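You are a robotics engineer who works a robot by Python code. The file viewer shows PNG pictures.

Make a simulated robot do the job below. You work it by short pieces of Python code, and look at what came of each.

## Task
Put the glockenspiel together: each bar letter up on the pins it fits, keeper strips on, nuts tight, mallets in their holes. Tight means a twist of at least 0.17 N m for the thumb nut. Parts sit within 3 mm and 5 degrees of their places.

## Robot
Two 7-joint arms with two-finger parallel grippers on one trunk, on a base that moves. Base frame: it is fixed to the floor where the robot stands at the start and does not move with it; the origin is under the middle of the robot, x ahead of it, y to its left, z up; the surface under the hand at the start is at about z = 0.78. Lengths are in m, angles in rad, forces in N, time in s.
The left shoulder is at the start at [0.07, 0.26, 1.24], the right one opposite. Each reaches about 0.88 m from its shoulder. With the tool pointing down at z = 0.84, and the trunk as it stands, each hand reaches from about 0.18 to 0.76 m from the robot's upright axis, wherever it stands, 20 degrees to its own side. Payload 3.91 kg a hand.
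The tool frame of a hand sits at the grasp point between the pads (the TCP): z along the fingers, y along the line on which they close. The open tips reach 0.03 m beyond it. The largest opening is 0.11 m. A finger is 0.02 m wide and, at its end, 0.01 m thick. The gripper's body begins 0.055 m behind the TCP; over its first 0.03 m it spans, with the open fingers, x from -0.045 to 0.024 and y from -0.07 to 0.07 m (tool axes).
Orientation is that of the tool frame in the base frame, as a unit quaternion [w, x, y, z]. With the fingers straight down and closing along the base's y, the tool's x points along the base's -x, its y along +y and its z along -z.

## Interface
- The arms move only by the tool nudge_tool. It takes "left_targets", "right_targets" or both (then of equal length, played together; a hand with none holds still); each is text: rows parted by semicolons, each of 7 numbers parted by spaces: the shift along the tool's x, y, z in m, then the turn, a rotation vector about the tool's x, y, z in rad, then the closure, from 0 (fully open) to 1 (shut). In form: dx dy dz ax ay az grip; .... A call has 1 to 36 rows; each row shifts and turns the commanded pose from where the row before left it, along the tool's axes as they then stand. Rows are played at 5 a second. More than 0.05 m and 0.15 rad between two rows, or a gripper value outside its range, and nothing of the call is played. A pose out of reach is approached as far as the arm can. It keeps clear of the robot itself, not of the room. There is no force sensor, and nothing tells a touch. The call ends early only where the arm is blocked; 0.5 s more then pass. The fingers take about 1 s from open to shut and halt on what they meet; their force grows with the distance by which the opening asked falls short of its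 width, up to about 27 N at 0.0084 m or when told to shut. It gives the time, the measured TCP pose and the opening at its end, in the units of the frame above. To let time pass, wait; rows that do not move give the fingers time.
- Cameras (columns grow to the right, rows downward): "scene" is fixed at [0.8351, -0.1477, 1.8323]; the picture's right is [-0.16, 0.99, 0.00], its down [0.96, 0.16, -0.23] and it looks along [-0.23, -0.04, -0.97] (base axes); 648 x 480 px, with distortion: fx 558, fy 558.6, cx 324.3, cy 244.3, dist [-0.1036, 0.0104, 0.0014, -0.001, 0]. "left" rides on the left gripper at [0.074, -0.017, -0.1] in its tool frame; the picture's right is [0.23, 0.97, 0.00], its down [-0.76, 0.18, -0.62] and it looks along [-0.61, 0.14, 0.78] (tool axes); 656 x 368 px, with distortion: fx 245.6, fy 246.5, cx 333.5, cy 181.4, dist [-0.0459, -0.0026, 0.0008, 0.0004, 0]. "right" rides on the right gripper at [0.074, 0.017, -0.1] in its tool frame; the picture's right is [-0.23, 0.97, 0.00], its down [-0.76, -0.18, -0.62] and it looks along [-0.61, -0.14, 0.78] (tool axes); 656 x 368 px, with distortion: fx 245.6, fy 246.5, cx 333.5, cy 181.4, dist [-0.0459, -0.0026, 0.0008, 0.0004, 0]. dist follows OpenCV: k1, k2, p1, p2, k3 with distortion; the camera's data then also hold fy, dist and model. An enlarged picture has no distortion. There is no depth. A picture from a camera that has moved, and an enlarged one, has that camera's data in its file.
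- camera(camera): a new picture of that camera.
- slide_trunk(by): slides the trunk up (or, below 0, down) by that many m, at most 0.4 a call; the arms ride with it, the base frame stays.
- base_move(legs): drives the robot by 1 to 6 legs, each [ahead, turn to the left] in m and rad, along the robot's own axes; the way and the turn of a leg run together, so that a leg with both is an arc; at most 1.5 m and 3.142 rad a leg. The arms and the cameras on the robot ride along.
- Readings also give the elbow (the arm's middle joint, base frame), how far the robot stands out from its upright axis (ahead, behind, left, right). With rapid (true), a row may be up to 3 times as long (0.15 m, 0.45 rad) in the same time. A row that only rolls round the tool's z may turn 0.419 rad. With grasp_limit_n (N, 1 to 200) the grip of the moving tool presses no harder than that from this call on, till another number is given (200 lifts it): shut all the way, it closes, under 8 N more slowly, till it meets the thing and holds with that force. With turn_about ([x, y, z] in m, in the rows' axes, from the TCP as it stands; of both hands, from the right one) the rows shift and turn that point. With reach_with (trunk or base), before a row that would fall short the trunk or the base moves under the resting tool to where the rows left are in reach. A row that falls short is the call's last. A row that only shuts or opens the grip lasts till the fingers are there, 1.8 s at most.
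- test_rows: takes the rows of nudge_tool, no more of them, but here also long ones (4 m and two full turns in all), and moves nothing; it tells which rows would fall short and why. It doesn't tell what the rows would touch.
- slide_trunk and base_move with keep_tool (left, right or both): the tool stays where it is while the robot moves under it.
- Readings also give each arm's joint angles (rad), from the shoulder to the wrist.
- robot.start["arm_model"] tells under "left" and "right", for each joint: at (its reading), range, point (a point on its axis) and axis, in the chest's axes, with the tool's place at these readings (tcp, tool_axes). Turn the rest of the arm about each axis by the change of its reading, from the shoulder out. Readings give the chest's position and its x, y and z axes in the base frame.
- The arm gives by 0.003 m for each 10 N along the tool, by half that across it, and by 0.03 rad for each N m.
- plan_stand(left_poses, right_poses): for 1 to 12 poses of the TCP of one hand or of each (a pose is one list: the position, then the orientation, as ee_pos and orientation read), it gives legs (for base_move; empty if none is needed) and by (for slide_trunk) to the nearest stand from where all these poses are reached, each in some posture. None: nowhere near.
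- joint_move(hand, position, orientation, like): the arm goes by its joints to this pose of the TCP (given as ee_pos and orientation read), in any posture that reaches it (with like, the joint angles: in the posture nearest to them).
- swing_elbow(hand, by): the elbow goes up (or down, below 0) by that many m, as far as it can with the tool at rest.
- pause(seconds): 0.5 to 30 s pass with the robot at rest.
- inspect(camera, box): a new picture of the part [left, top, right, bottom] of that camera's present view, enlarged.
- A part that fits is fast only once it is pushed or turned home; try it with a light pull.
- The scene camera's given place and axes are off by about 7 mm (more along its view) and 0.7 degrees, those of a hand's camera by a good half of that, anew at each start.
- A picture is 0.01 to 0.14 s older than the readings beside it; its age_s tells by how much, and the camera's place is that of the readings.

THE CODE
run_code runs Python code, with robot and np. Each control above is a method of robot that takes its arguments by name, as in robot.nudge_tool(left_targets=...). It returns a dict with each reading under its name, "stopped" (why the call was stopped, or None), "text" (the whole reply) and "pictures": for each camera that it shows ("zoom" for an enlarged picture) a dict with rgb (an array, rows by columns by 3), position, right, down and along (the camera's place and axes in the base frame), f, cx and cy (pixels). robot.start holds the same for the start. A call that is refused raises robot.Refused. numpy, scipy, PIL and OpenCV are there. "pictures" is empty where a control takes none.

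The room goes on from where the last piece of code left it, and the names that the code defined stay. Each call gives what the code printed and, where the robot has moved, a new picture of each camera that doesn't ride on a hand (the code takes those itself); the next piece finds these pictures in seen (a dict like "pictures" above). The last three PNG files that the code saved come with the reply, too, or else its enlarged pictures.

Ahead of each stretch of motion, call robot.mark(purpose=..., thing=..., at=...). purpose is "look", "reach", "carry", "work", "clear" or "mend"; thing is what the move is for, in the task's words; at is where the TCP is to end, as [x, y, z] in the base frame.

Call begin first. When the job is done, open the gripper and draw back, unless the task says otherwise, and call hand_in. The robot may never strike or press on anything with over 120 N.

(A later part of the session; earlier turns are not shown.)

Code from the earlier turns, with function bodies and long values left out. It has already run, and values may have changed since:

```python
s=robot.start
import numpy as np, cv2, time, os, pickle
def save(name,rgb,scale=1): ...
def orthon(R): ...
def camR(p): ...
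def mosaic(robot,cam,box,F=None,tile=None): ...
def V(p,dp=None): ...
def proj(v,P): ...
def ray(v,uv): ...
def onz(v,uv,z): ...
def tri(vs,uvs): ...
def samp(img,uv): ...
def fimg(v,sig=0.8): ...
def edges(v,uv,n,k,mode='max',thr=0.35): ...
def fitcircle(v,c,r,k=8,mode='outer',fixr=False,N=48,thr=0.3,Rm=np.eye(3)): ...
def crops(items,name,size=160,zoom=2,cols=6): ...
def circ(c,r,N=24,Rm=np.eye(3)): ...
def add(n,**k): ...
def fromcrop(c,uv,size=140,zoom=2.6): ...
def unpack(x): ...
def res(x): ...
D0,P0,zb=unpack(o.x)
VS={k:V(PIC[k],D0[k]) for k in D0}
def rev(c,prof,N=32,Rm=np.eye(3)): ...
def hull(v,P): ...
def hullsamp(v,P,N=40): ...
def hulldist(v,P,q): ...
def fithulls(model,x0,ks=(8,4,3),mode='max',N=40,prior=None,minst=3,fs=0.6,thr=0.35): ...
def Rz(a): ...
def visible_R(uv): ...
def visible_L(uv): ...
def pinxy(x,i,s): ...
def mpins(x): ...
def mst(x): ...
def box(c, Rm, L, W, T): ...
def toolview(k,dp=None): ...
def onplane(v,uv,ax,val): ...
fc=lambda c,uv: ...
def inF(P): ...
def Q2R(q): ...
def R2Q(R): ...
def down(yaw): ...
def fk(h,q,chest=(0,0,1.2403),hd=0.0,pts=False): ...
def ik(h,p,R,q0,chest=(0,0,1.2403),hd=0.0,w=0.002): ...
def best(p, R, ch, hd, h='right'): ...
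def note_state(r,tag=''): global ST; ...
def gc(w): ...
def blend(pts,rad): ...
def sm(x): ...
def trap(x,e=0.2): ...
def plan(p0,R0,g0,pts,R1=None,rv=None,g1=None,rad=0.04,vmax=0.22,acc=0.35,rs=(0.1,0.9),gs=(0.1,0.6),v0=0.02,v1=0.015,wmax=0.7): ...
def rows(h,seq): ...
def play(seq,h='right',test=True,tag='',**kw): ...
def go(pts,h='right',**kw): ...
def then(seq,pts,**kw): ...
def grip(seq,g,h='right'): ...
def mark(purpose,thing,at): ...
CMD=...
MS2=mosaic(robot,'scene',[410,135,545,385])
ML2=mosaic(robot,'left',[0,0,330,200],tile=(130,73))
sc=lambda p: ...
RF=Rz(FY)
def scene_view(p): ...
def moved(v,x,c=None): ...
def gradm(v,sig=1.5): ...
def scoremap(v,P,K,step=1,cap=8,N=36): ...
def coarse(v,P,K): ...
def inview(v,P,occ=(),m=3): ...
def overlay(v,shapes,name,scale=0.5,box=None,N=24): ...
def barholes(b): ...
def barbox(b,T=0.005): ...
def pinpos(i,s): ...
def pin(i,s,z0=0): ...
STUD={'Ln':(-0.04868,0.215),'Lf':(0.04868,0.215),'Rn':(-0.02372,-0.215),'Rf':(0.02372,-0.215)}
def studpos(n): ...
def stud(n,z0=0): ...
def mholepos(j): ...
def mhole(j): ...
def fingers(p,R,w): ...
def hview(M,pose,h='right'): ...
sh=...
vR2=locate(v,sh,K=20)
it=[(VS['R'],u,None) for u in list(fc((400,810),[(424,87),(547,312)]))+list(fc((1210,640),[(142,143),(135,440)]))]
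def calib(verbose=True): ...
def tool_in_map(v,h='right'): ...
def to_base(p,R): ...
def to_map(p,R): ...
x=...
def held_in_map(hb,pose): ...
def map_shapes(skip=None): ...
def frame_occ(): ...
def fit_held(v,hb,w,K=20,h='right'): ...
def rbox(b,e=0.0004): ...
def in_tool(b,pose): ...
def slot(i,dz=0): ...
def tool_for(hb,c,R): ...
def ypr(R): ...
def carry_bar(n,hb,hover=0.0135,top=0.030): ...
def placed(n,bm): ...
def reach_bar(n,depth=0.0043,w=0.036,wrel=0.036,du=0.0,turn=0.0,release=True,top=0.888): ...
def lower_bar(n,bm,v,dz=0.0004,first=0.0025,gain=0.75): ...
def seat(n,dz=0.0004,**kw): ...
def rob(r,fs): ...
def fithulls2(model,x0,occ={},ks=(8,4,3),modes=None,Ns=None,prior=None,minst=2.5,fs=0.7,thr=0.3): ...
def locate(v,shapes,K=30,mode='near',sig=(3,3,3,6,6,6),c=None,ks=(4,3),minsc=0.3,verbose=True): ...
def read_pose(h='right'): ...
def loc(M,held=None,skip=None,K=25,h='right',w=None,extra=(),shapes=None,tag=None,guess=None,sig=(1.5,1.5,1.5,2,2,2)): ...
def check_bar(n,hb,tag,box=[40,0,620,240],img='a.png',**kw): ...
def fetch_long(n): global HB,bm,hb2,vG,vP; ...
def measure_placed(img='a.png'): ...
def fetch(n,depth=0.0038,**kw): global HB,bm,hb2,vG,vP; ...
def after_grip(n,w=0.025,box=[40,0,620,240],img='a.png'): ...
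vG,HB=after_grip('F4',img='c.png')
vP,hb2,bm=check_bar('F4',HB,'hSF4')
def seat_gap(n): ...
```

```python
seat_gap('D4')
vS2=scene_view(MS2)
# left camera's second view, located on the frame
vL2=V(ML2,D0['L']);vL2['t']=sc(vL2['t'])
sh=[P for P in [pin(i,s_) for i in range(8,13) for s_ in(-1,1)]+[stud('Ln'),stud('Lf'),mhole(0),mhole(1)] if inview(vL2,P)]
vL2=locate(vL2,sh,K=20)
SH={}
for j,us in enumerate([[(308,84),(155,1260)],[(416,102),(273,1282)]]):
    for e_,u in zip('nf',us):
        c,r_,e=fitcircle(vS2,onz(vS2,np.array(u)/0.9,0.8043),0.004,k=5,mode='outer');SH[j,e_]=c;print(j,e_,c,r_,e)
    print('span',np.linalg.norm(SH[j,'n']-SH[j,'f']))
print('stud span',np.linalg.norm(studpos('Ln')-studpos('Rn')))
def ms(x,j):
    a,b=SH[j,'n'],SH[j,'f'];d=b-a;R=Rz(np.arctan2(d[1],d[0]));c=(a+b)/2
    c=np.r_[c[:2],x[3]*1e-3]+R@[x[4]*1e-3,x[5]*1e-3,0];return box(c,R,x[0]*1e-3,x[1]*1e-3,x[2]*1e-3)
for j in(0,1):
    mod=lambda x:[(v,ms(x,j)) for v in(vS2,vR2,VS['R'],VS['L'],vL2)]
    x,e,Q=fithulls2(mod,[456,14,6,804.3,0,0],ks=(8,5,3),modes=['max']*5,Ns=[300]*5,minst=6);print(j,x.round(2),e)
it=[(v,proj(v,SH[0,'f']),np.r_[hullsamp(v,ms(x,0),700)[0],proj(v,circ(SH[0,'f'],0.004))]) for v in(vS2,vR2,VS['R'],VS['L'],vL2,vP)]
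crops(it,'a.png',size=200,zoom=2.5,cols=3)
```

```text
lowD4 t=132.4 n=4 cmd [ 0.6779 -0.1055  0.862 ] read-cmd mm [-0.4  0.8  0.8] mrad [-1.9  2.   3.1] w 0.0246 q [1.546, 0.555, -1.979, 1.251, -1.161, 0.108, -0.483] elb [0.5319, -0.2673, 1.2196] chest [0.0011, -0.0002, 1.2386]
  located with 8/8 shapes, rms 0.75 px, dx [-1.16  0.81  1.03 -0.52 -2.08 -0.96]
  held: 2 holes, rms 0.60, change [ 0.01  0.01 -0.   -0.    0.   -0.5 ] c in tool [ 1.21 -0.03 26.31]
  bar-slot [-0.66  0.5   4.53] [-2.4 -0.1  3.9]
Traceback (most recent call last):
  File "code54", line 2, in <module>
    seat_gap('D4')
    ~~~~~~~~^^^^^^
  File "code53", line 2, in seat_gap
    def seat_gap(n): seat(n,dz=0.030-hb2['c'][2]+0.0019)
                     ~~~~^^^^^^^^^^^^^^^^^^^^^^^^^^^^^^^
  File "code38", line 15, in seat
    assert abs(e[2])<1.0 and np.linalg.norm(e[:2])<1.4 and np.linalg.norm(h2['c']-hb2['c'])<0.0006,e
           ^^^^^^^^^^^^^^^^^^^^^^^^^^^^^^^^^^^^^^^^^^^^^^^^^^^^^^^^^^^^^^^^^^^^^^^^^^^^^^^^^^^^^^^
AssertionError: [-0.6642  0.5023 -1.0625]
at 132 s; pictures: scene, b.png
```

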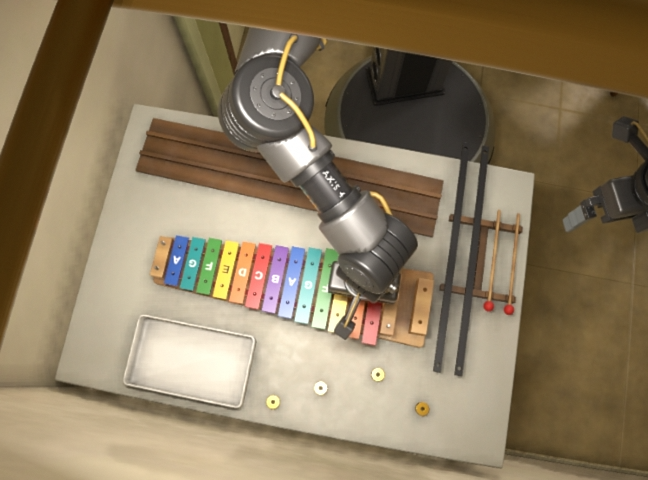

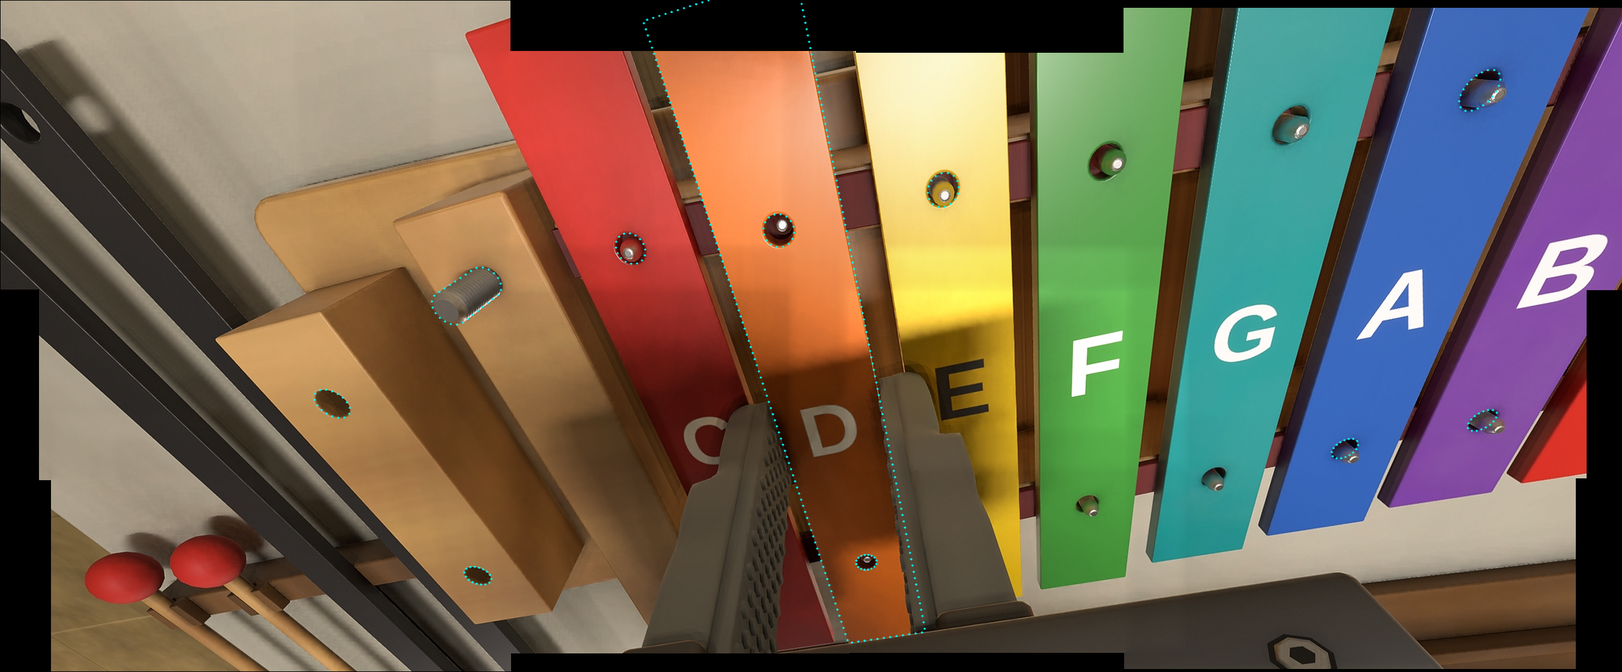

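```python
placed('D4',None)
vS2=scene_view(MS2)
vL2=V(ML2,D0['L']);vL2['t']=sc(vL2['t'])
sh=[P for P in [pin(i,s_) for i in range(8,13) for s_ in(-1,1)]+[stud('Ln'),stud('Lf'),mhole(0),mhole(1)] if inview(vL2,P)]
vL2=locate(vL2,sh,K=20)
SH={}
for j,us in enumerate([[(308,84),(155,1260)],[(416,102),(273,1282)]]):
    for e_,u in zip('nf',us):
        c,r_,e=fitcircle(vS2,onz(vS2,np.array(u)/0.9,0.8043),0.004,k=5,mode='outer');SH[j,e_]=c;print(j,e_,c,r_,e)
    print('span',np.linalg.norm(SH[j,'n']-SH[j,'f']))
print('stud span',np.linalg.norm(studpos('Ln')-studpos('Rn')))
def ms(x,j):
    a,b=SH[j,'n'],SH[j,'f'];d=b-a;R=Rz(np.arctan2(d[1],d[0]));c=(a+b)/2
    c=np.r_[c[:2],x[3]*1e-3]+R@[x[4]*1e-3,x[5]*1e-3,0];return box(c,R,x[0]*1e-3,x[1]*1e-3,x[2]*1e-3)
for j in(1,0):
    mod=lambda x:[(v,ms(x,j)) for v in(vS2,vR2,VS['R'],VS['L'],vL2)]
    x,e,Q=fithulls2(mod,[456,14,6,804.3,0,0],ks=(8,5,3),modes=['max']*5,Ns=[300]*5,minst=6);print(j,x.round(2),e)
it=[(v,proj(v,SH[0,'f']),np.r_[hullsamp(v,ms(x,0),700)[0],proj(v,circ(SH[0,'f'],0.004))]) for v in(vS2,vR2,VS['R'],VS['L'],vL2,vP)]
crops(it,'a.png',size=200,zoom=2.5,cols=3)
```

```text
located with 9/10 shapes, rms 0.37 px, dx [ 0.9   0.15  1.27 -1.06  3.42  2.38]
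0 n [0.3463 0.0651 0.8043] 0.004163536052582185 0.30673904163245175
0 f [0.7763 0.0582 0.8043] 0.0041800298395818425 0.2745818500474497
span 0.4301323124819633
1 n [0.3468 0.1051 0.8043] 0.004110683132626753 0.41837667235692255
1 f [0.7768 0.0982 0.8043] 0.004078535151274741 0.3174634351504883
span 0.4300518678995924
stud span 0.4307238112758569
1 [456.83  13.82   5.58 804.14   0.19   0.04] 0.627782961568177
0 [456.94  13.93   5.29 804.01   0.1    0.1 ] 0.4698733157009897
at 132 s; pictures: a.png
```

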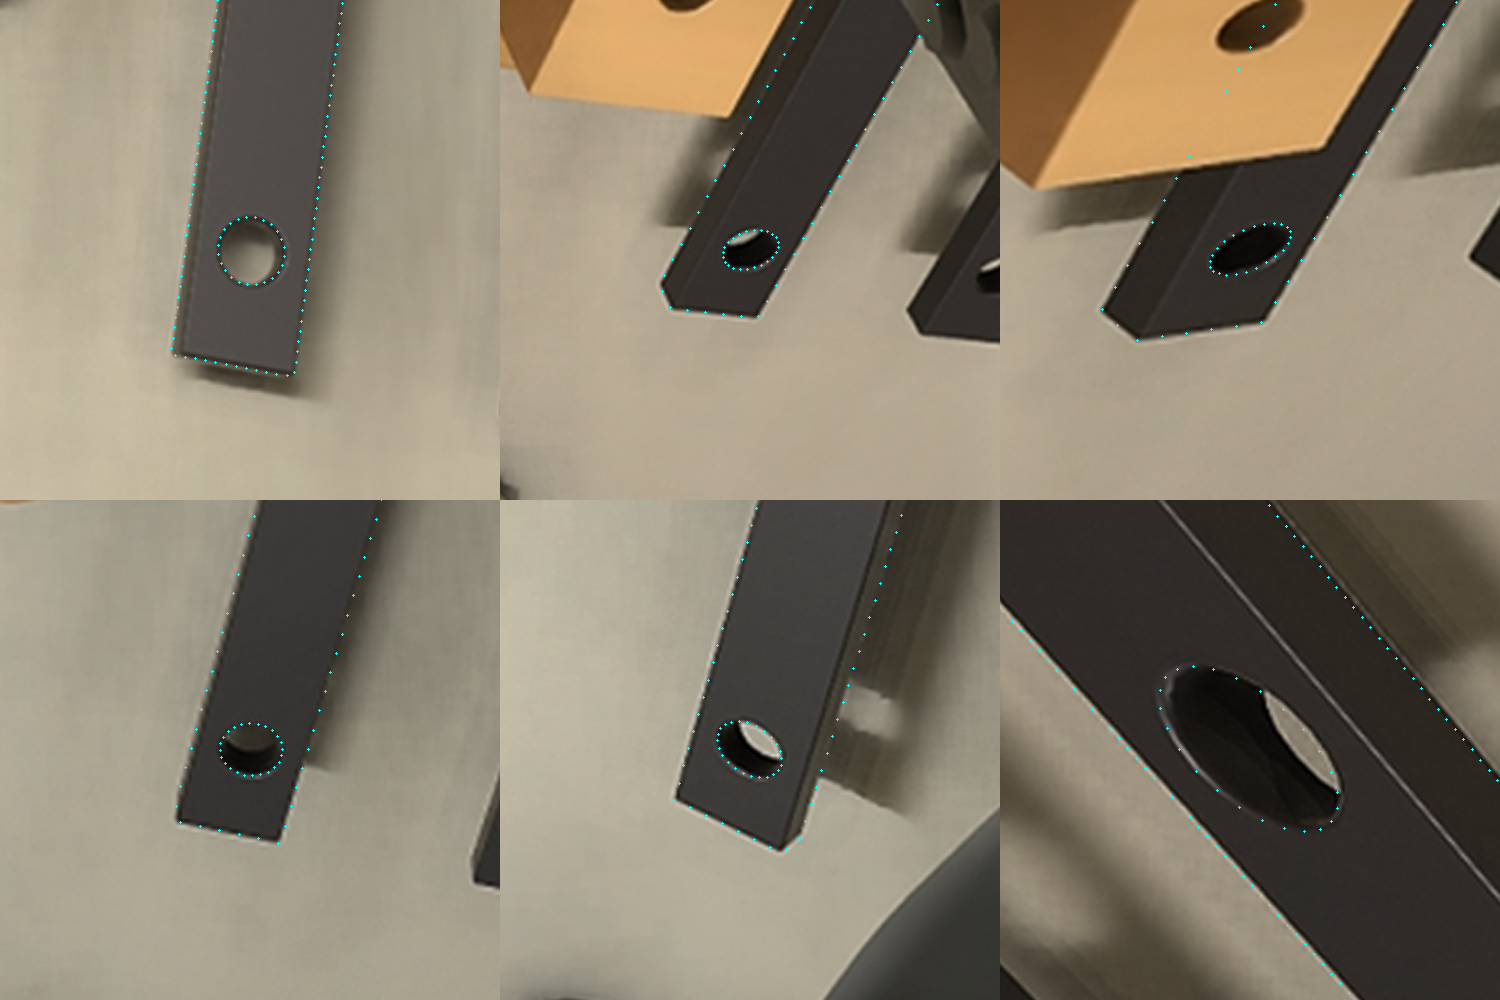

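```python
def sphere(c,r,N=14):
    th=np.linspace(-np.pi/2,np.pi/2,N*2);return rev(c,[(r*np.cos(t),r*np.sin(t)) for t in th],36)
def frame_z(d):
    d=d/np.linalg.norm(d);a=np.cross([0,1.,0] if abs(d[1])<0.9 else [1.,0,0],d);a/=np.linalg.norm(a);return np.stack([a,np.cross(d,a),d],1)
def shaft(a,b,r,ch=0.002,re=0.002):
    L=np.linalg.norm(b-a);return rev(a,[(re,0),(r,ch),(r,L)],20,frame_z(b-a))
MAL={};it=[]
for j,(ub,ue,rb,re_) in enumerate([((433,943),(491,417),(1345,476),(1604,108)),((546,963),(600,436),(1402,483),(1681,123))]):
    cb=tri([vS2,vR2],[np.array(ub)/0.9,np.array(rb)/0.5]);ce=tri([vS2,vR2],[np.array(ue)/0.9,np.array(re_)/0.5])
    vv=(vS2,vR2,VS['L'],vL2)
    mod=lambda x:[(v,sphere(x[:3]*1e-3,x[6]*1e-3)) for v in vv]+[(v,shaft(x[3:6]*1e-3,x[:3]*1e-3,x[7]*1e-3)) for v in vv]
    x,e,Q=fithulls2(mod,np.r_[cb*1e3,ce*1e3,10,3],ks=(6,4,3),modes=['max']*4+['near']*4,Ns=[40]*4+[260]*4,minst=4,prior=lambda x:(x[3:6]-ce*1e3)/1.0)
    MAL[j]=dict(ball=x[:3]*1e-3,end=x[3:6]*1e-3,rb=x[6]*1e-3,r=x[7]*1e-3);print(j,x.round(2),e,np.linalg.norm(x[:3]-x[3:6]))
    for v in(vS2,vR2): it+=[(v,proj(v,x[k:k+3]*1e-3),np.r_[hullsamp(v,mod(x)[0][1],40)[0],hullsamp(v,mod(x)[4][1],200)[0]]) for k in(0,3)]
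crops(it,'a.png',size=150,zoom=2.4,cols=4)
def nutshape(c,ang,r=0.01245,h=0.012,e=0.0004):  # c: middle of the top face
    a=ang+np.arange(12)*np.pi/6
    return np.concatenate([np.stack([rr*np.cos(a),rr*np.sin(a),z+0*a],1) for rr,z in((r-e,0),(r,-e),(r,-h+e),(r-e,-h))])+c
NUT={};it=[]
for j,u in enumerate([(605,1124),(777,1073),(985,1023),(1149,1151)]):
    c0=onz(VS['S'],np.array(u)/0.6,0.7953);vv=[VS['S'],vR2,vL2]
    bestf=None
    for a0 in(0,130,260,390):
        mod=lambda x:[(v,nutshape(x[:3]*1e-3,x[3]*1e-3,x[4]*1e-3,x[5]*1e-3)) for v in vv]+[(v,circ(x[:3]*1e-3,0.0034)) for v in vv[1:]]
        x,e,Q=fithulls2(mod,np.r_[c0*1e3,a0,12.4,10],ks=(6,3),modes=['max']*5,Ns=[60]*3+[20]*2)
        if bestf is None or e<bestf[1]: bestf=(x,e)
    x,e=bestf;NUT[j]=dict(c=x[:3]*1e-3,ang=x[3]*1e-3%(np.pi/6));print('nut',j,x.round(2),e,np.degrees(NUT[j]['ang']))
    it+=[(v,proj(v,P.mean(0)),hullsamp(v,P,48)[0]) for v,P in mod(x)[:3]]
crops(it,'b.png',size=160,zoom=1.6,cols=6)
```

```text
0 [654.47 140.68 801.14 462.46 143.62 801.48   9.89   2.96] 0.5281346466484242 192.02716499445174
1 [655.07 179.67 801.19 463.08 182.65 801.4    9.88   2.91] 0.566080049093759 192.01440336148974
nut 0 [ 890.18 -226.84  795.78  199.51   12.23    9.84] 0.6305133699507103 11.431258527656228
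nut 1 [ 851.77 -146.08  795.88  515.57   12.09   10.33] 0.9164406487526393 29.539870589399875
nut 2 [ 811.03  -46.77  795.82 -189.79   12.27   10.18] 0.6344948961429709 19.125733837734636
nut 3 [858.74  42.38 795.61 143.48  12.31   9.95] 0.6490919523605849 8.220784576917454
at 132 s; pictures: a.png, b.png
```

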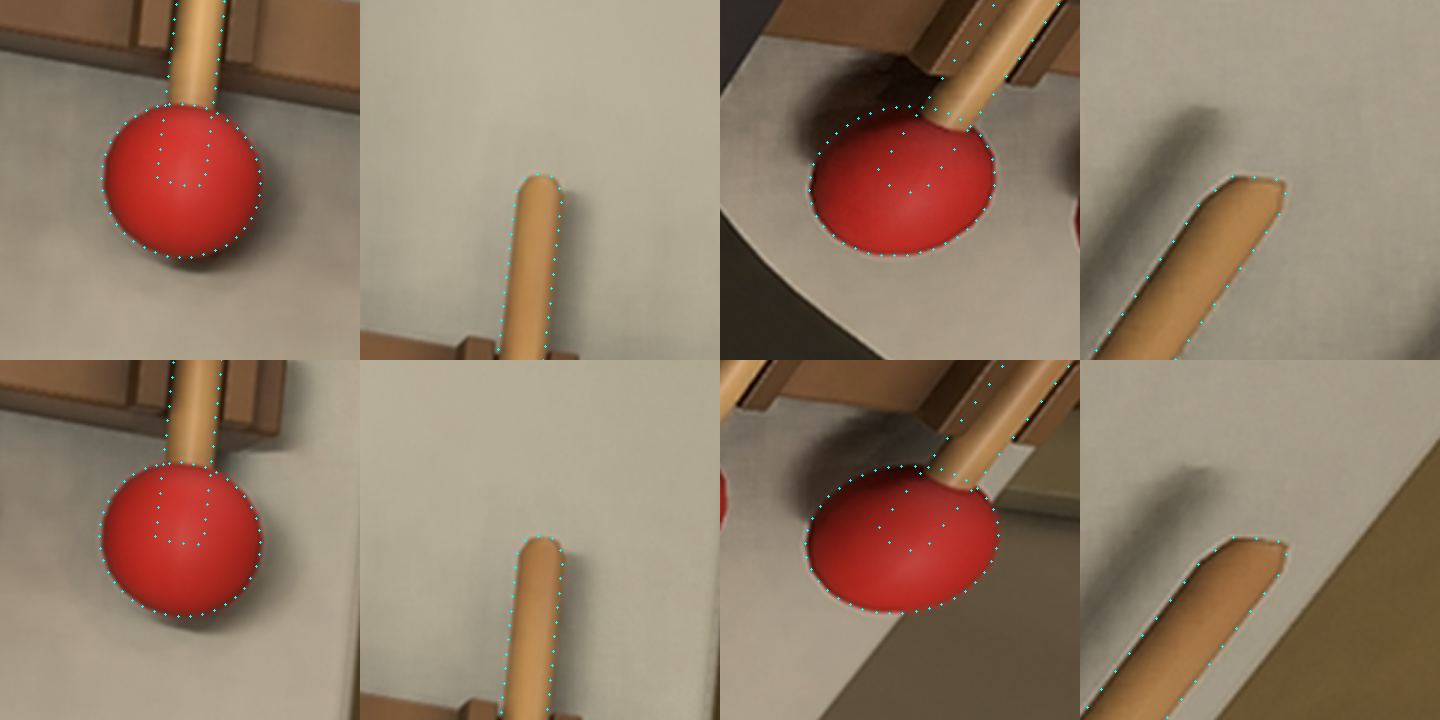

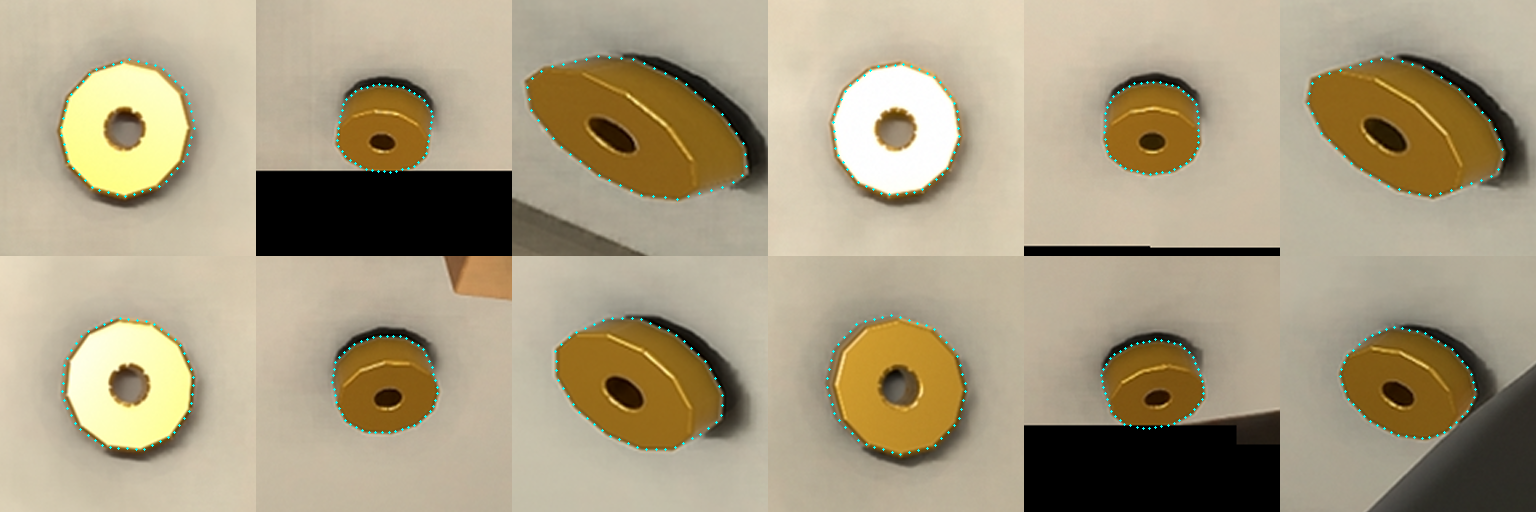

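```python
print('spine',tri([vS2,vL2],[np.array((391,858))/0.9,np.array((1062,346))/0.6]))
def tilt(az,beta,camup):
    z=np.array([np.sin(beta)*np.cos(az),np.sin(beta)*np.sin(az),-np.cos(beta)]);x=np.array([np.cos(beta)*np.cos(az),np.cos(beta)*np.sin(az),np.sin(beta)])*(1 if camup else -1)
    return np.stack([x,np.cross(z,x),z],1)
def show(n,p,R,ch,th):
    q,e,m,el=best(np.array(p),R,ch,th);print('  %-22s'%n,q.round(2),'err',round(e*1e3,1),'marg',round(m,2),'elb',el.round(2))
for ch,th in(([0.07,0.042,1.241],0.73),):
    ch=np.array(ch);print(ch,th)
    show('strip0',[0.561,0.062,0.824],down(0),ch,th);show('strip0 up',[0.561,0.062,0.91],down(0),ch,th);show('strip1',[0.561,0.102,0.824],down(0),ch,th)
    for yaw in(-1.57,1.57):
        show('near',[0.637,-0.26,0.866],down(yaw),ch,th);show('far',[0.71,-0.26,0.866],down(yaw),ch,th)
    for j in NUT: show('nut%d'%j,NUT[j]['c']+[0,0,0.02],down(0),ch,th)
    for n in STUD: show(n,studpos(n)+[0,0,0.04],down(0),ch,th)
    for al in(0,0.35,0.6):
        R=tilt(np.pi,al,False);show('grasp al %.2f'%al,np.array([0.56,0.18,0.8013])-0.02*R[:,2],R,ch,th)
        for az in(-0.5,0,0.5,1.0,1.5):
            R=tilt(az,np.pi/2-al,True);show('   ins az %.1f'%az,np.array([0.65,0.012,0.93])-0.02*R[:,2],R,ch,th)
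```

```text
spine [0.6245 0.1277 0.7871]
[0.07  0.042 1.241] 0.73
  strip0                 [ 1.5   0.81 -2.13  2.13 -1.06 -0.35  0.4 ] err 0.1 marg 0.39 elb [ 0.67 -0.11  1.2 ]
  strip0 up              [ 1.78  0.82 -2.18  2.3  -1.13 -0.19  0.55] err 0.1 marg 0.22 elb [ 0.67 -0.12  1.28]
  strip1                 [ 1.51  0.7  -2.13  2.05 -1.05 -0.3   0.44] err 0.0 marg 0.42 elb [ 0.67 -0.07  1.21]
  near                   [ 0.96  1.77 -1.57  2.01 -0.97 -0.13  0.92] err 0.0 marg 0.5 elb [ 0.52 -0.41  1.27]
  far                    [ 0.36  1.68 -0.95  1.74 -0.98  0.01  0.83] err 0.0 marg 0.49 elb [ 0.56 -0.38  1.26]
  near                   [ 0.96  1.77 -1.57  2.01 -0.97 -0.13 -2.22] err 0.0 marg 0.5 elb [ 0.52 -0.41  1.27]
  far                    [ 0.36  1.68 -0.95  1.74 -0.98  0.01 -2.31] err 0.0 marg 0.49 elb [ 0.56 -0.38  1.26]
  nut0                   [ 1.29  1.   -2.1   0.51 -0.99  0.55 -1.12] err 0.1 marg 0.47 elb [ 0.66 -0.19  1.16]
  nut1                   [ 1.43  1.1  -2.07  1.03 -0.98  0.25 -0.82] err 0.0 marg 0.48 elb [ 0.66 -0.22  1.2 ]
  nut2                   [ 1.48  1.01 -2.08  1.27 -0.99  0.12 -0.54] err 0.0 marg 0.47 elb [ 0.66 -0.19  1.21]
  nut3                   [ 1.43  0.69 -2.1   0.8  -1.03  0.33 -0.61] err 0.0 marg 0.44 elb [ 0.67 -0.07  1.18]
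  Ln                     [ 1.7   1.21 -2.15  2.15 -1.16 -0.21  0.05] err 0.1 marg 0.31 elb [ 0.64 -0.26  1.24]
  Lf                     [ 1.71  1.17 -2.14  1.78 -1.13 -0.03 -0.26] err 0.0 marg 0.34 elb [ 0.65 -0.24  1.25]
  Rn                     [ 1.1   1.97 -1.86  1.49 -0.85  0.23 -1.26] err 0.0 marg 0.6 elb [ 0.45 -0.45  1.29]
  Rf                     [ 1.13  1.85 -1.83  1.29 -0.94  0.29 -1.33] err 0.0 marg 0.53 elb [ 0.49 -0.43  1.27]
  grasp al 0.00          [ 1.53  0.5  -2.12  1.86 -1.03 -0.19  0.48] err 0.0 marg 0.44 elb [0.66 0.01 1.21]
     ins az -0.5         [ 1.48  0.32 -2.57  1.45 -1.47 -0.68  1.13] err 188.3 marg 0.0 elb [0.63 0.06 1.18]
     ins az 0.0          [ 1.48  0.84 -2.57  2.2  -0.21 -2.01 -0.34] err 72.1 marg 0.0 elb [ 0.67 -0.13  1.19]
     ins az 0.5          [ 0.76  1.11 -1.38  2.48 -1.47 -2.01 -0.03] err 49.8 marg 0.0 elb [ 0.62 -0.25  1.1 ]
     ins az 1.0          [-0.37  1.25 -0.81  2.09  0.97  0.1  -2.34] err 0.0 marg 0.43 elb [ 0.51 -0.39  1.1 ]
     ins az 1.5          [ 0.53  1.41 -1.76  1.79  0.97  0.57 -1.98] err 0.0 marg 0.5 elb [ 0.57 -0.35  1.16]
  grasp al 0.35          [ 1.48  0.58 -2.06  1.63 -0.97  0.24  0.21] err 0.0 marg 0.5 elb [ 0.66 -0.02  1.2 ]
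     ins az -0.5         [ 1.88 -0.19 -2.57  2.39 -1.47  0.06  2.06] err 93.0 marg 0.0 elb [0.5  0.2  1.33]
     ins az 0.0          [-0.02  0.52 -0.09  2.46 -1.47 -2.01 -0.82] err 4.5 marg 0.0 elb [ 0.44 -0.23  0.91]
     ins az 0.5          [ 1.27  1.05 -2.18  2.47 -1.24 -1.98  0.15] err 0.2 marg 0.03 elb [ 0.65 -0.21  1.16]
     ins az 1.0          [ 0.82  1.51 -2.07  2.28  0.9  -0.27 -2.24] err 0.1 marg 0.23 elb [ 0.57 -0.37  1.2 ]
     ins az 1.5          [ 1.12  1.6  -2.07  2.01  0.37  0.34 -2.1 ] err 0.0 marg 0.5 elb [ 0.55 -0.38  1.22]
  grasp al 0.60          [ 1.43  0.56 -2.07  1.41 -0.97  0.57  0.04] err 0.0 marg 0.5 elb [ 0.66 -0.02  1.18]
     ins az -0.5         [ 1.86  0.13 -2.57  2.27 -1.47 -0.19  1.74] err 35.0 marg 0.0 elb [0.59 0.12 1.32]
     ins az 0.0          [ 1.81  0.62 -2.57  2.34 -1.47 -0.98  1.05] err 58.7 marg 0.0 elb [ 0.67 -0.05  1.29]
     ins az 0.5          [ 1.68  0.91 -2.57  2.51 -1.14 -1.62  0.26] err 6.9 marg 0.0 elb [ 0.67 -0.16  1.24]
     ins az 1.0          [ 1.16  1.62 -2.07  2.36  0.31 -0.49 -1.97] err 0.1 marg 0.15 elb [ 0.55 -0.39  1.22]
     ins az 1.5          [ 1.41  1.67 -2.07  2.11 -0.12  0.15 -2.06] err 0.0 marg 0.4 elb [ 0.54 -0.39  1.23]
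at 132 s; pictures: none, as the robot has not moved
```

```python
p0=CMD['right'][0]
mark('clear','bar on its pins',p0+[0,0,0.04])
seq=grip([],gc(0.034));seq=then(seq,[p0+[0,0,0.04]],vmax=0.12,v1=0.02)
play(seq,tag='clearD4')
v=None
M=mosaic(robot,'right',[40,0,620,240],tile=(164,92));vA=loc(M,tag='clr')
mark('reach','keeper strip',CMD['right'][0])
r=robot.base_move(legs=[[0.082,0.38]],keep_tool='right');print(r['text']);note_state(r,'stand2')
M=mosaic(robot,'right',[40,0,620,240],tile=(164,92));vB=loc(M,K=45,sig=(4,4,4,2,2,2))
print('vision',to_base(*tool_in_map(vB))[0],ypr(to_base(*tool_in_map(vB))[1]@CMD['right'][1].T),'cmd',CMD['right'][0])
overlay(vB,vB['used'],'a.png',0.6)
```

```text
clearD4 t=134.1 n=5 cmd [ 0.6779 -0.1055  0.902 ] read-cmd mm [-0.6  1.8  0.3] mrad [-1.9 -0.   1.1] w 0.0339 q [1.616, 0.574, -1.955, 1.302, -1.23, 0.131, -0.464] elb [0.5317, -0.2756, 1.2437] chest [0.0008, -0.0003, 1.2386]
  located with 10/10 shapes, rms 0.63 px, dx [-1.11  1.15  1.48  0.49 -0.57  0.21]
time_s: 138.3
left_ee_pos: [0.4893, 0.459, 1.0911]
left_orientation: [-0.001, -0.362, 0.932, 0.001]
left_grip_width: 0.1099
left_joint angles: [1.911, -0.066, -1.847, 1.086, -1.475, 0.44, 2.7]
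left_elbow: [0.2505, 0.4802, 1.3595]
right_ee_pos: [0.6787, -0.1008, 0.9021]
right_orientation: [-0.006, 1.0, -0.003, 0.001]
right_grip_width: 0.0339
right_joint angles: [1.642, 1.412, -1.948, 2.025, -1.279, -0.124, -0.237]
right_elbow: [0.61, -0.3196, 1.2386]
trunk travel left (down, up): [-0.753, 0.187]
robot x, y, heading: [0.0707, 0.041, 0.737]
stands out: [0.642, 0.284, 0.323, 0.701]
chest position: [0.0711, 0.0422, 1.2422]
chest axes: [[0.742, 0.6704, -0.0003], [-0.6704, 0.742, 0.0001], [0.0003, 0.0001, 1.0]]
  located with 10/10 shapes, rms 0.67 px, dx [ 0.57  4.1   1.65 -1.6  -1.16 -0.77]
vision [ 0.6785 -0.1014  0.9037] [ 6.4 -3.3  8.3] cmd [ 0.6779 -0.1055  0.902 ]
at 138 s; pictures: scene, a.png
```

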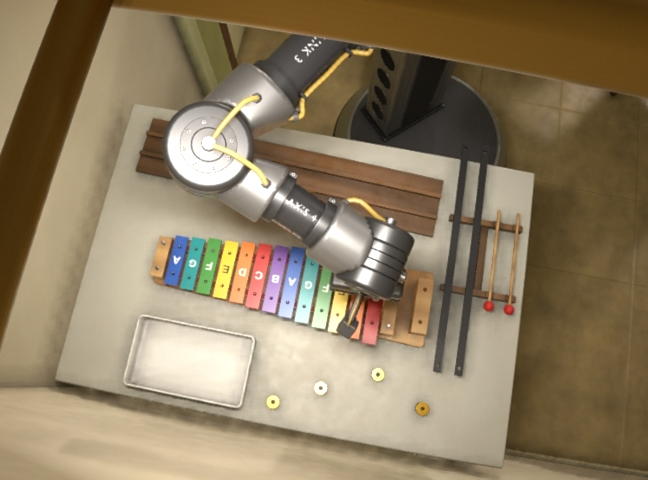

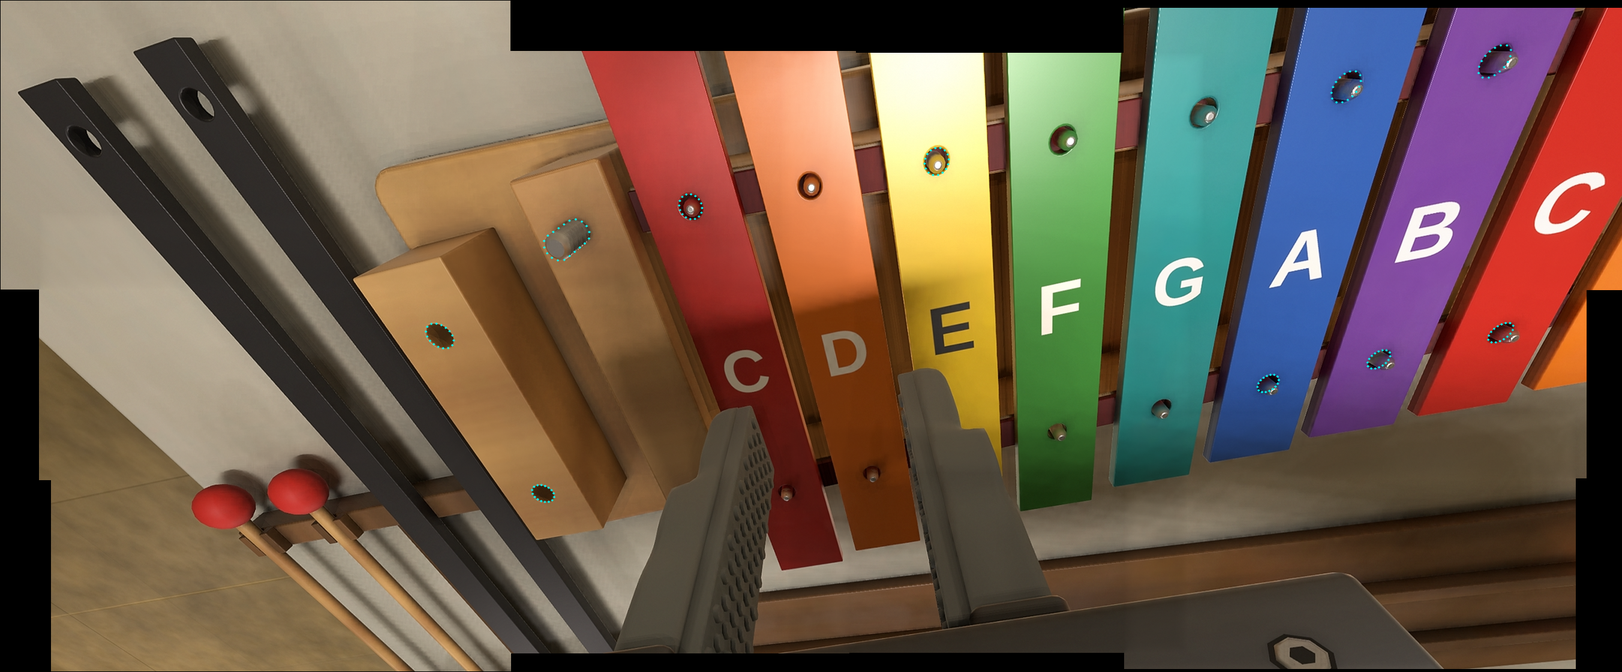

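```python
pv,Rv=to_base(*tool_in_map(vB));Rr_=Q2R(ST['right_orientation'])
CMD['right']=[0.7*pv+0.3*np.array(ST['right_ee_pos']),orthon(Rv+Rr_),CMD['right'][2]]
CH=np.array([0.0711,0.0422,1.2422]);hd=np.arctan2(0.6704,0.742)
STRIP={}
for j in(0,1):
    d=SH[j,'f']-SH[j,'n'];STRIP[j]=dict(c=(SH[j,'f']+SH[j,'n'])/2,R=Rz(np.arctan2(d[1],d[0])),sp=0.4302)
def sholes(b): return [circ(b['c']+b['R']@[s*b['sp']/2,0,0],0.00408,32,b['R']) for s in(-1,1)]
def sbox(b): return box(b['c'],b['R'],0.457,0.0139,0.0052)
def reach_strip(j,top=0.905):
    b=STRIP[j];p1,R1=to_base(b['c']+[0,0,0.030-0.0075],b['R']@down(0));p0=CMD['right'][0];mark('reach','keeper strip',p1)
    pts=[np.r_[p1[:2],top],p1];rad=[(0.06,0.05)]
    if p0[2]<top-0.01: pts=[np.r_[p0[:2],top]]+pts;rad=[(0.018,0.05)]+rad
    return grip(go(pts,R1=R1,g1=gc(0.027),rad=rad,rs=(0.1,0.8),gs=(0.1,0.6)),1.0)
play(reach_strip(0,top=CMD['right'][0][2]),tag='gripK0',grasp_limit_n=200)
M=mosaic(robot,'right',[40,0,656,240],tile=(164,92));vG=loc(M,K=35,sig=(2,2,2,2,2,2),extra=[])
overlay(vG,vG['used']+[sbox(STRIP[0])[[0,1,2,3]]*0+sbox(dict(STRIP[0]))[[0,1,2,3]]][:0],'a.png',0.6)
print((tool_in_map(vG)[0]-STRIP[0]['c'])*1e3)
```

```text
gripK0 t=142.0 n=14 cmd [0.5629 0.061  0.8247] read-cmd mm [-0.1 -0.3 -0.1] mrad [ 1.2 -4.8  4.9] w 0.0129 q [1.419, 0.848, -2.014, 2.124, -1.134, -0.375, 0.389] elb [0.6727, -0.1227, 1.1901] chest [0.071, 0.0421, 1.2427]
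Traceback (most recent call last):
  File "code59", line 16, in <module>
    M=mosaic(robot,'right',[40,0,656,240],tile=(164,92));vG=loc(M,K=35,sig=(2,2,2,2,2,2),extra=[])
                                                            ~~~^^^^^^^^^^^^^^^^^^^^^^^^^^^^^^^^^^^
ValueError: operands could not be broadcast together with shapes (0,) (3,)
at 142 s; pictures: scene, 842_zoom.png, 843_zoom.png, 844_zoom.png
```

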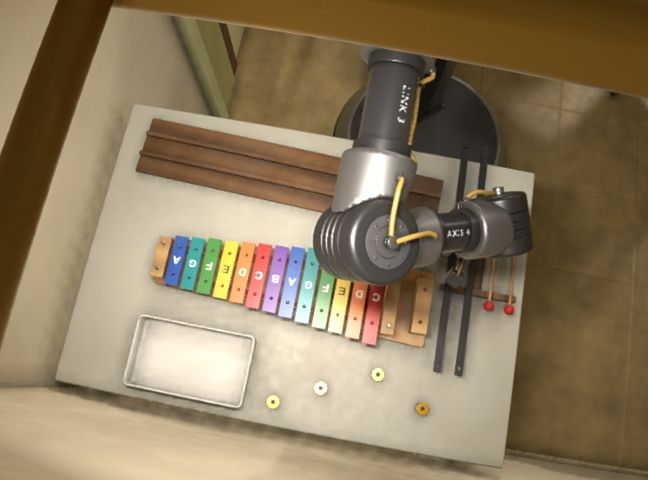

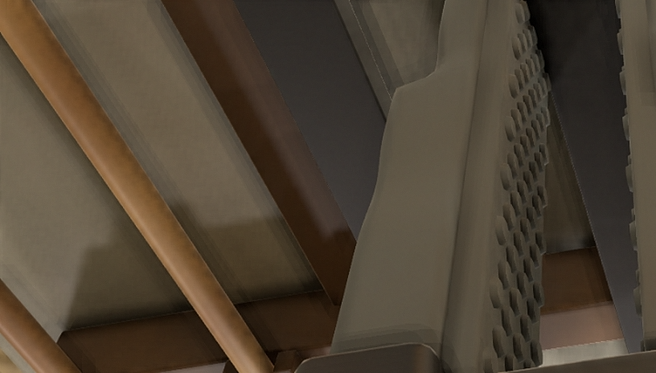

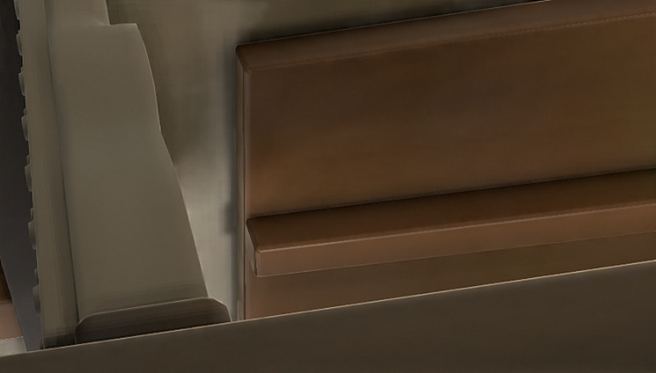

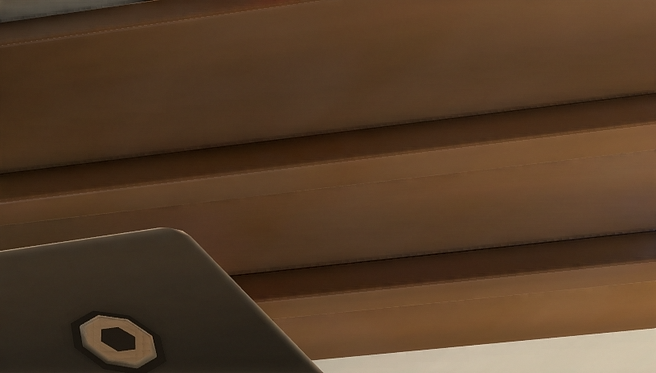

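```python
def scene_px(P):
    p=s['pictures']['scene'];Q=(np.asarray(P)-VS['S']['t'])@VS['S']['R'];x=Q[:2]/Q[2];r2=x@x;k=p['dist']
    return x*(1+k[0]*r2+k[1]*r2*r2)*[p['f'],p['fy']]+[p['cx'],p['cy']]
def scene_zoom(P,w=108,h=80):
    u=scene_px(P);l=int(np.clip(u[0]-w/2,0,648-w));t=int(np.clip(u[1]-h/2,0,480-h))
    return scene_view(robot.inspect(camera='scene',box=[l,t,l+w,t+h])['pictures']['zoom'])
def measure_strip(b,K=14,img='b.png',extra=None):
    H=[];it=[]
    for k,P in enumerate(sholes(b)):
        v=scene_zoom(P.mean(0));d,sc_=coarse(v,P,K);c=onz(v,proj(v,P.mean(0))+d,P.mean(0)[2])
        c,r_,e=fitcircle(v,c,0.0041,k=3,mode='near',fixr=True);H.append(c);it.append((v,proj(v,c),proj(v,circ(c,0.0041))));print('  hole',c,round(sc_,2),round(e,2))
    crops(it,img,size=140,zoom=4,cols=2)
    d=H[1]-H[0];print('  span',np.linalg.norm(d));x=d/np.linalg.norm(d);y=np.cross([0,0,1],x);y/=np.linalg.norm(y)
    return dict(b,c=(H[0]+H[1])/2,R=np.stack([x,y,np.cross(x,y)],1)),H
save('a.png',M['rgb'],0.5)
bS,H=measure_strip(STRIP[0],K=6)
pose=to_map(0.5*CMD['right'][0]+0.5*np.array(ST['right_ee_pos']),Q2R(ST['right_orientation']))
HS=in_tool(bS,pose);print(HS['c']*1e3,ypr(HS['R']@np.diag([1,-1,-1.])))
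```

```text
hole [0.3464 0.065  0.8043] 0.46 0.32
  hole [0.7763 0.0584 0.8043] 0.8 0.37
  span 0.4299468905294045
Traceback (most recent call last):
  File "code60", line 19, in <module>
    HS=in_tool(bS,pose);print(HS['c']*1e3,ypr(HS['R']@np.diag([1,-1,-1.])))
KeyError: 'yaw'
at 142 s; pictures: a.png, b.png
```

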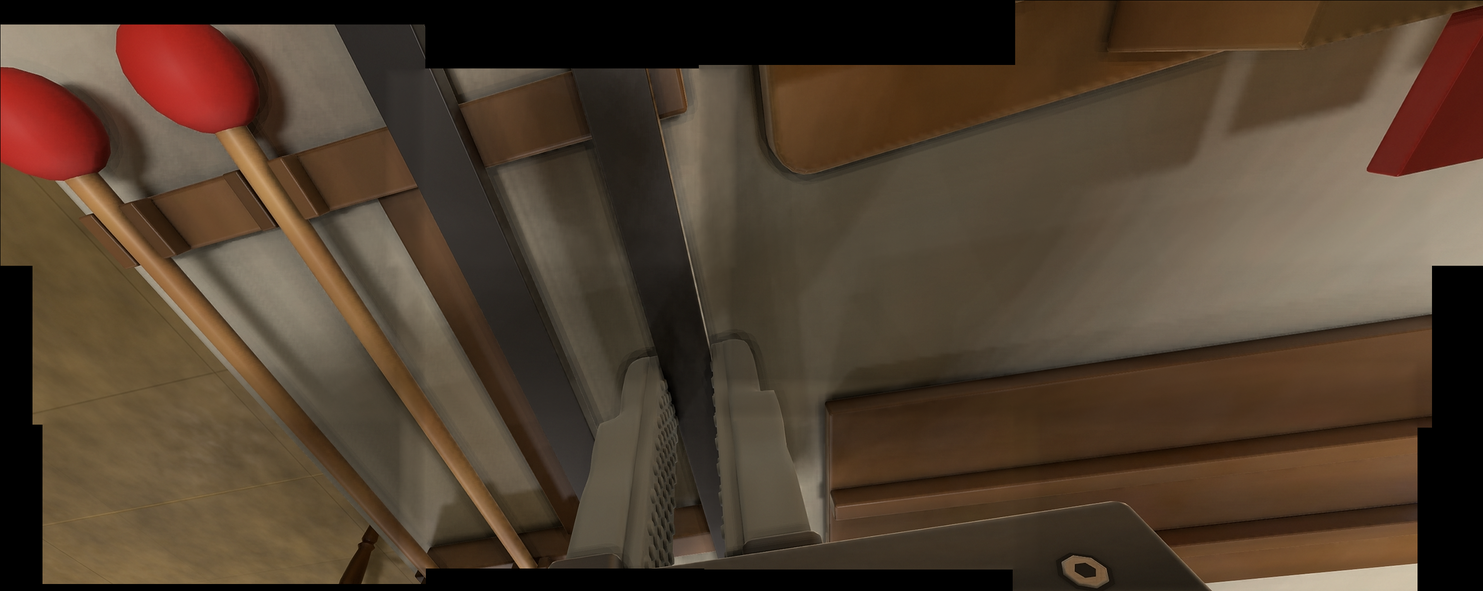

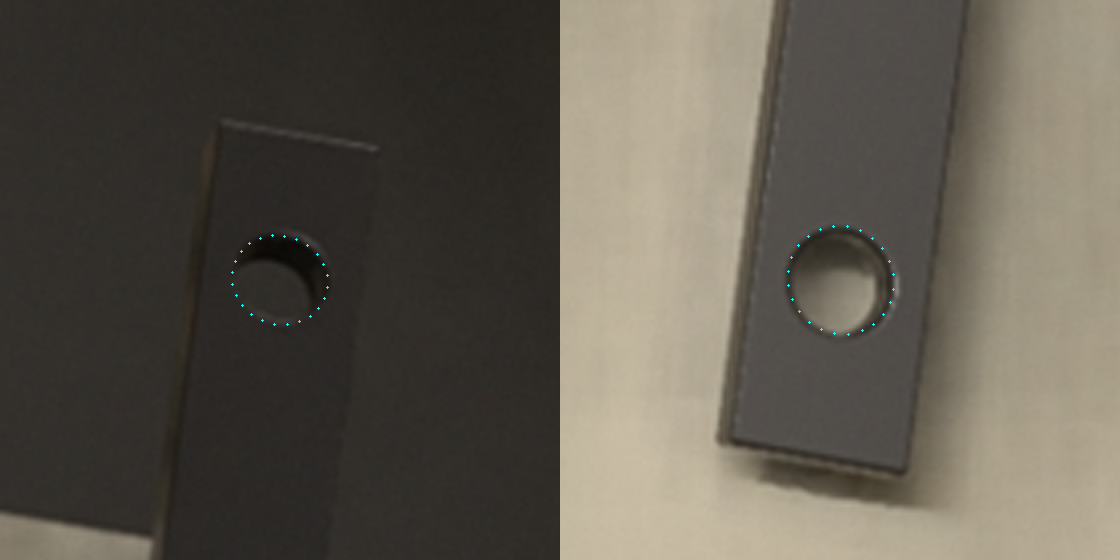

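```python
bS['yaw']=0.0
HS=in_tool(bS,pose);print(HS['c']*1e3,ypr(HS['R']@np.diag([1,-1,-1.])))
def strip_target(side,dz):
    a,b=studpos('L'+side),studpos('R'+side);d=b-a;return (a+b)/2+[0,0,0.0052+dz],Rz(np.arctan2(d[1],d[0]))
def carry_strip(side,hs,hover=0.0195):
    p1,R1=to_base(*tool_for(hs,*strip_target(side,hover)));p0=CMD['right'][0];zt=p1[2]+0.020
    mark('carry','keeper strip',p1)
    return go([np.r_[p0[:2],zt],np.r_[p1[:2],zt],p1],R1=R1,rad=[(0.028,0.05),(0.04,0.014)],rs=(0.19,0.88),vmax=0.18,wmax=0.55)
seq=carry_strip('n',HS)
zmin=[]
for p,R,g in seq:
    b=held_in_map(HS,to_map(p,R));B=sbox(b);print(p.round(3),'ends',[P.mean(0).round(3) for P in sholes(b)])
```

```text
[-0.037  -0.1918 22.4734] [-1.2 -4.8  4.5]
[0.563 0.061 0.835] ends [array([0.346, 0.066, 0.816]), array([0.776, 0.057, 0.814])]
[0.563 0.061 0.859] ends [array([0.346, 0.066, 0.84 ]), array([0.776, 0.057, 0.838])]
[0.563 0.061 0.882] ends [array([0.346, 0.066, 0.862]), array([0.776, 0.057, 0.86 ])]
[0.565 0.051 0.898] ends [array([0.349, 0.056, 0.878]), array([0.779, 0.047, 0.876])]
[0.57  0.03  0.904] ends [array([0.354, 0.046, 0.885]), array([0.783, 0.016, 0.883])]
[0.575 0.012 0.906] ends [array([0.361, 0.05 , 0.886]), array([ 0.785, -0.025,  0.884])]
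[ 0.579 -0.006  0.906] ends [array([0.371, 0.055, 0.886]), array([ 0.784, -0.066,  0.885])]
[ 0.583 -0.024  0.906] ends [array([0.383, 0.06 , 0.886]), array([ 0.78 , -0.105,  0.885])]
[ 0.587 -0.041  0.906] ends [array([0.397, 0.063, 0.886]), array([ 0.774, -0.144,  0.885])]
[ 0.592 -0.059  0.906] ends [array([0.414, 0.065, 0.886]), array([ 0.766, -0.182,  0.885])]
[ 0.596 -0.077  0.906] ends [array([0.432, 0.066, 0.886]), array([ 0.756, -0.218,  0.885])]
[ 0.6   -0.095  0.906] ends [array([0.453, 0.065, 0.886]), array([ 0.744, -0.252,  0.885])]
[ 0.604 -0.112  0.906] ends [array([0.475, 0.062, 0.886]), array([ 0.73 , -0.285,  0.885])]
[ 0.608 -0.13   0.906] ends [array([0.499, 0.057, 0.886]), array([ 0.714, -0.315,  0.885])]
[ 0.613 -0.148  0.906] ends [array([0.524, 0.05 , 0.886]), array([ 0.698, -0.344,  0.885])]
[ 0.617 -0.165  0.906] ends [array([0.55 , 0.04 , 0.886]), array([ 0.68 , -0.37 ,  0.885])]
[ 0.621 -0.183  0.906] ends [array([0.577, 0.028, 0.886]), array([ 0.662, -0.393,  0.885])]
[ 0.625 -0.201  0.906] ends [array([0.604, 0.013, 0.885]), array([ 0.643, -0.415,  0.885])]
[ 0.632 -0.228  0.905] ends [array([ 0.622, -0.012,  0.885]), array([ 0.638, -0.442,  0.885])]
[ 0.637 -0.249  0.902] ends [array([ 0.627, -0.034,  0.882]), array([ 0.643, -0.464,  0.882])]
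[ 0.639 -0.259  0.893] ends [array([ 0.629, -0.044,  0.873]), array([ 0.645, -0.474,  0.873])]
[ 0.639 -0.259  0.886] ends [array([ 0.629, -0.044,  0.865]), array([ 0.645, -0.474,  0.865])]
at 142 s; pictures: none, as the robot has not moved
```

```python
play(seq,tag='hovK0')
def check_strip(side,hs,img='a.png'):
    M=mosaic(robot,'right',[40,0,620,240],tile=(164,92));pose=to_map(*read_pose())
    v=loc(M,K=30,sig=(2,2,2,2,2,2),extra=[box(held_in_map(hs,pose)['c']+held_in_map(hs,pose)['R']@[0,0,0],held_in_map(hs,pose)['R'],0.16,0.016,0.005)])
    pose=tool_in_map(v);b=held_in_map(hs,pose)
    print('  model holes-studs',[((P.mean(0)-studpos(n+side))@RF*1e3).round(2) for P,n in zip(sholes(b),'LR')])
    b2,H=measure_strip(b);print('  seen holes-studs',[((c-studpos(n+side))@RF*1e3).round(2) for c,n in zip(H,'LR')])
    overlay(v,v['used']+[box(b['c'],b['R'],0.14,0.0139,0.0052)],img,0.6);return v,b2
vP,bS2=check_strip('n',HS)
```

```text
hovK0 t=147.2 n=22 cmd [ 0.6393 -0.2594  0.8856] read-cmd mm [1.3 0.1 0.4] mrad [-1.7 -0.3  2.2] w 0.0128 q [1.463, 1.82, -1.866, 2.023, -1.196, -0.155, 0.86] elb [0.4978, -0.4251, 1.2426] chest [0.071, 0.0438, 1.2435]
  located with 4/4 shapes, rms 0.84 px, dx [-0.29 -0.25  1.41  0.56 -0.01 -1.17]
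  model holes-studs [array([-0.49, -0.56, 25.87]), array([-0.06, -0.01, 26.36])]
  hole [ 0.6281 -0.0442  0.8666] 0.9 0.6
  hole [ 0.6454 -0.4739  0.8671] 0.76 0.64
  span 0.43001760549796386
  seen holes-studs [array([-1.02, -0.43, 25.87]), array([ 0.38,  0.36, 26.36])]
at 147 s; pictures: scene, b.png, a.png
```

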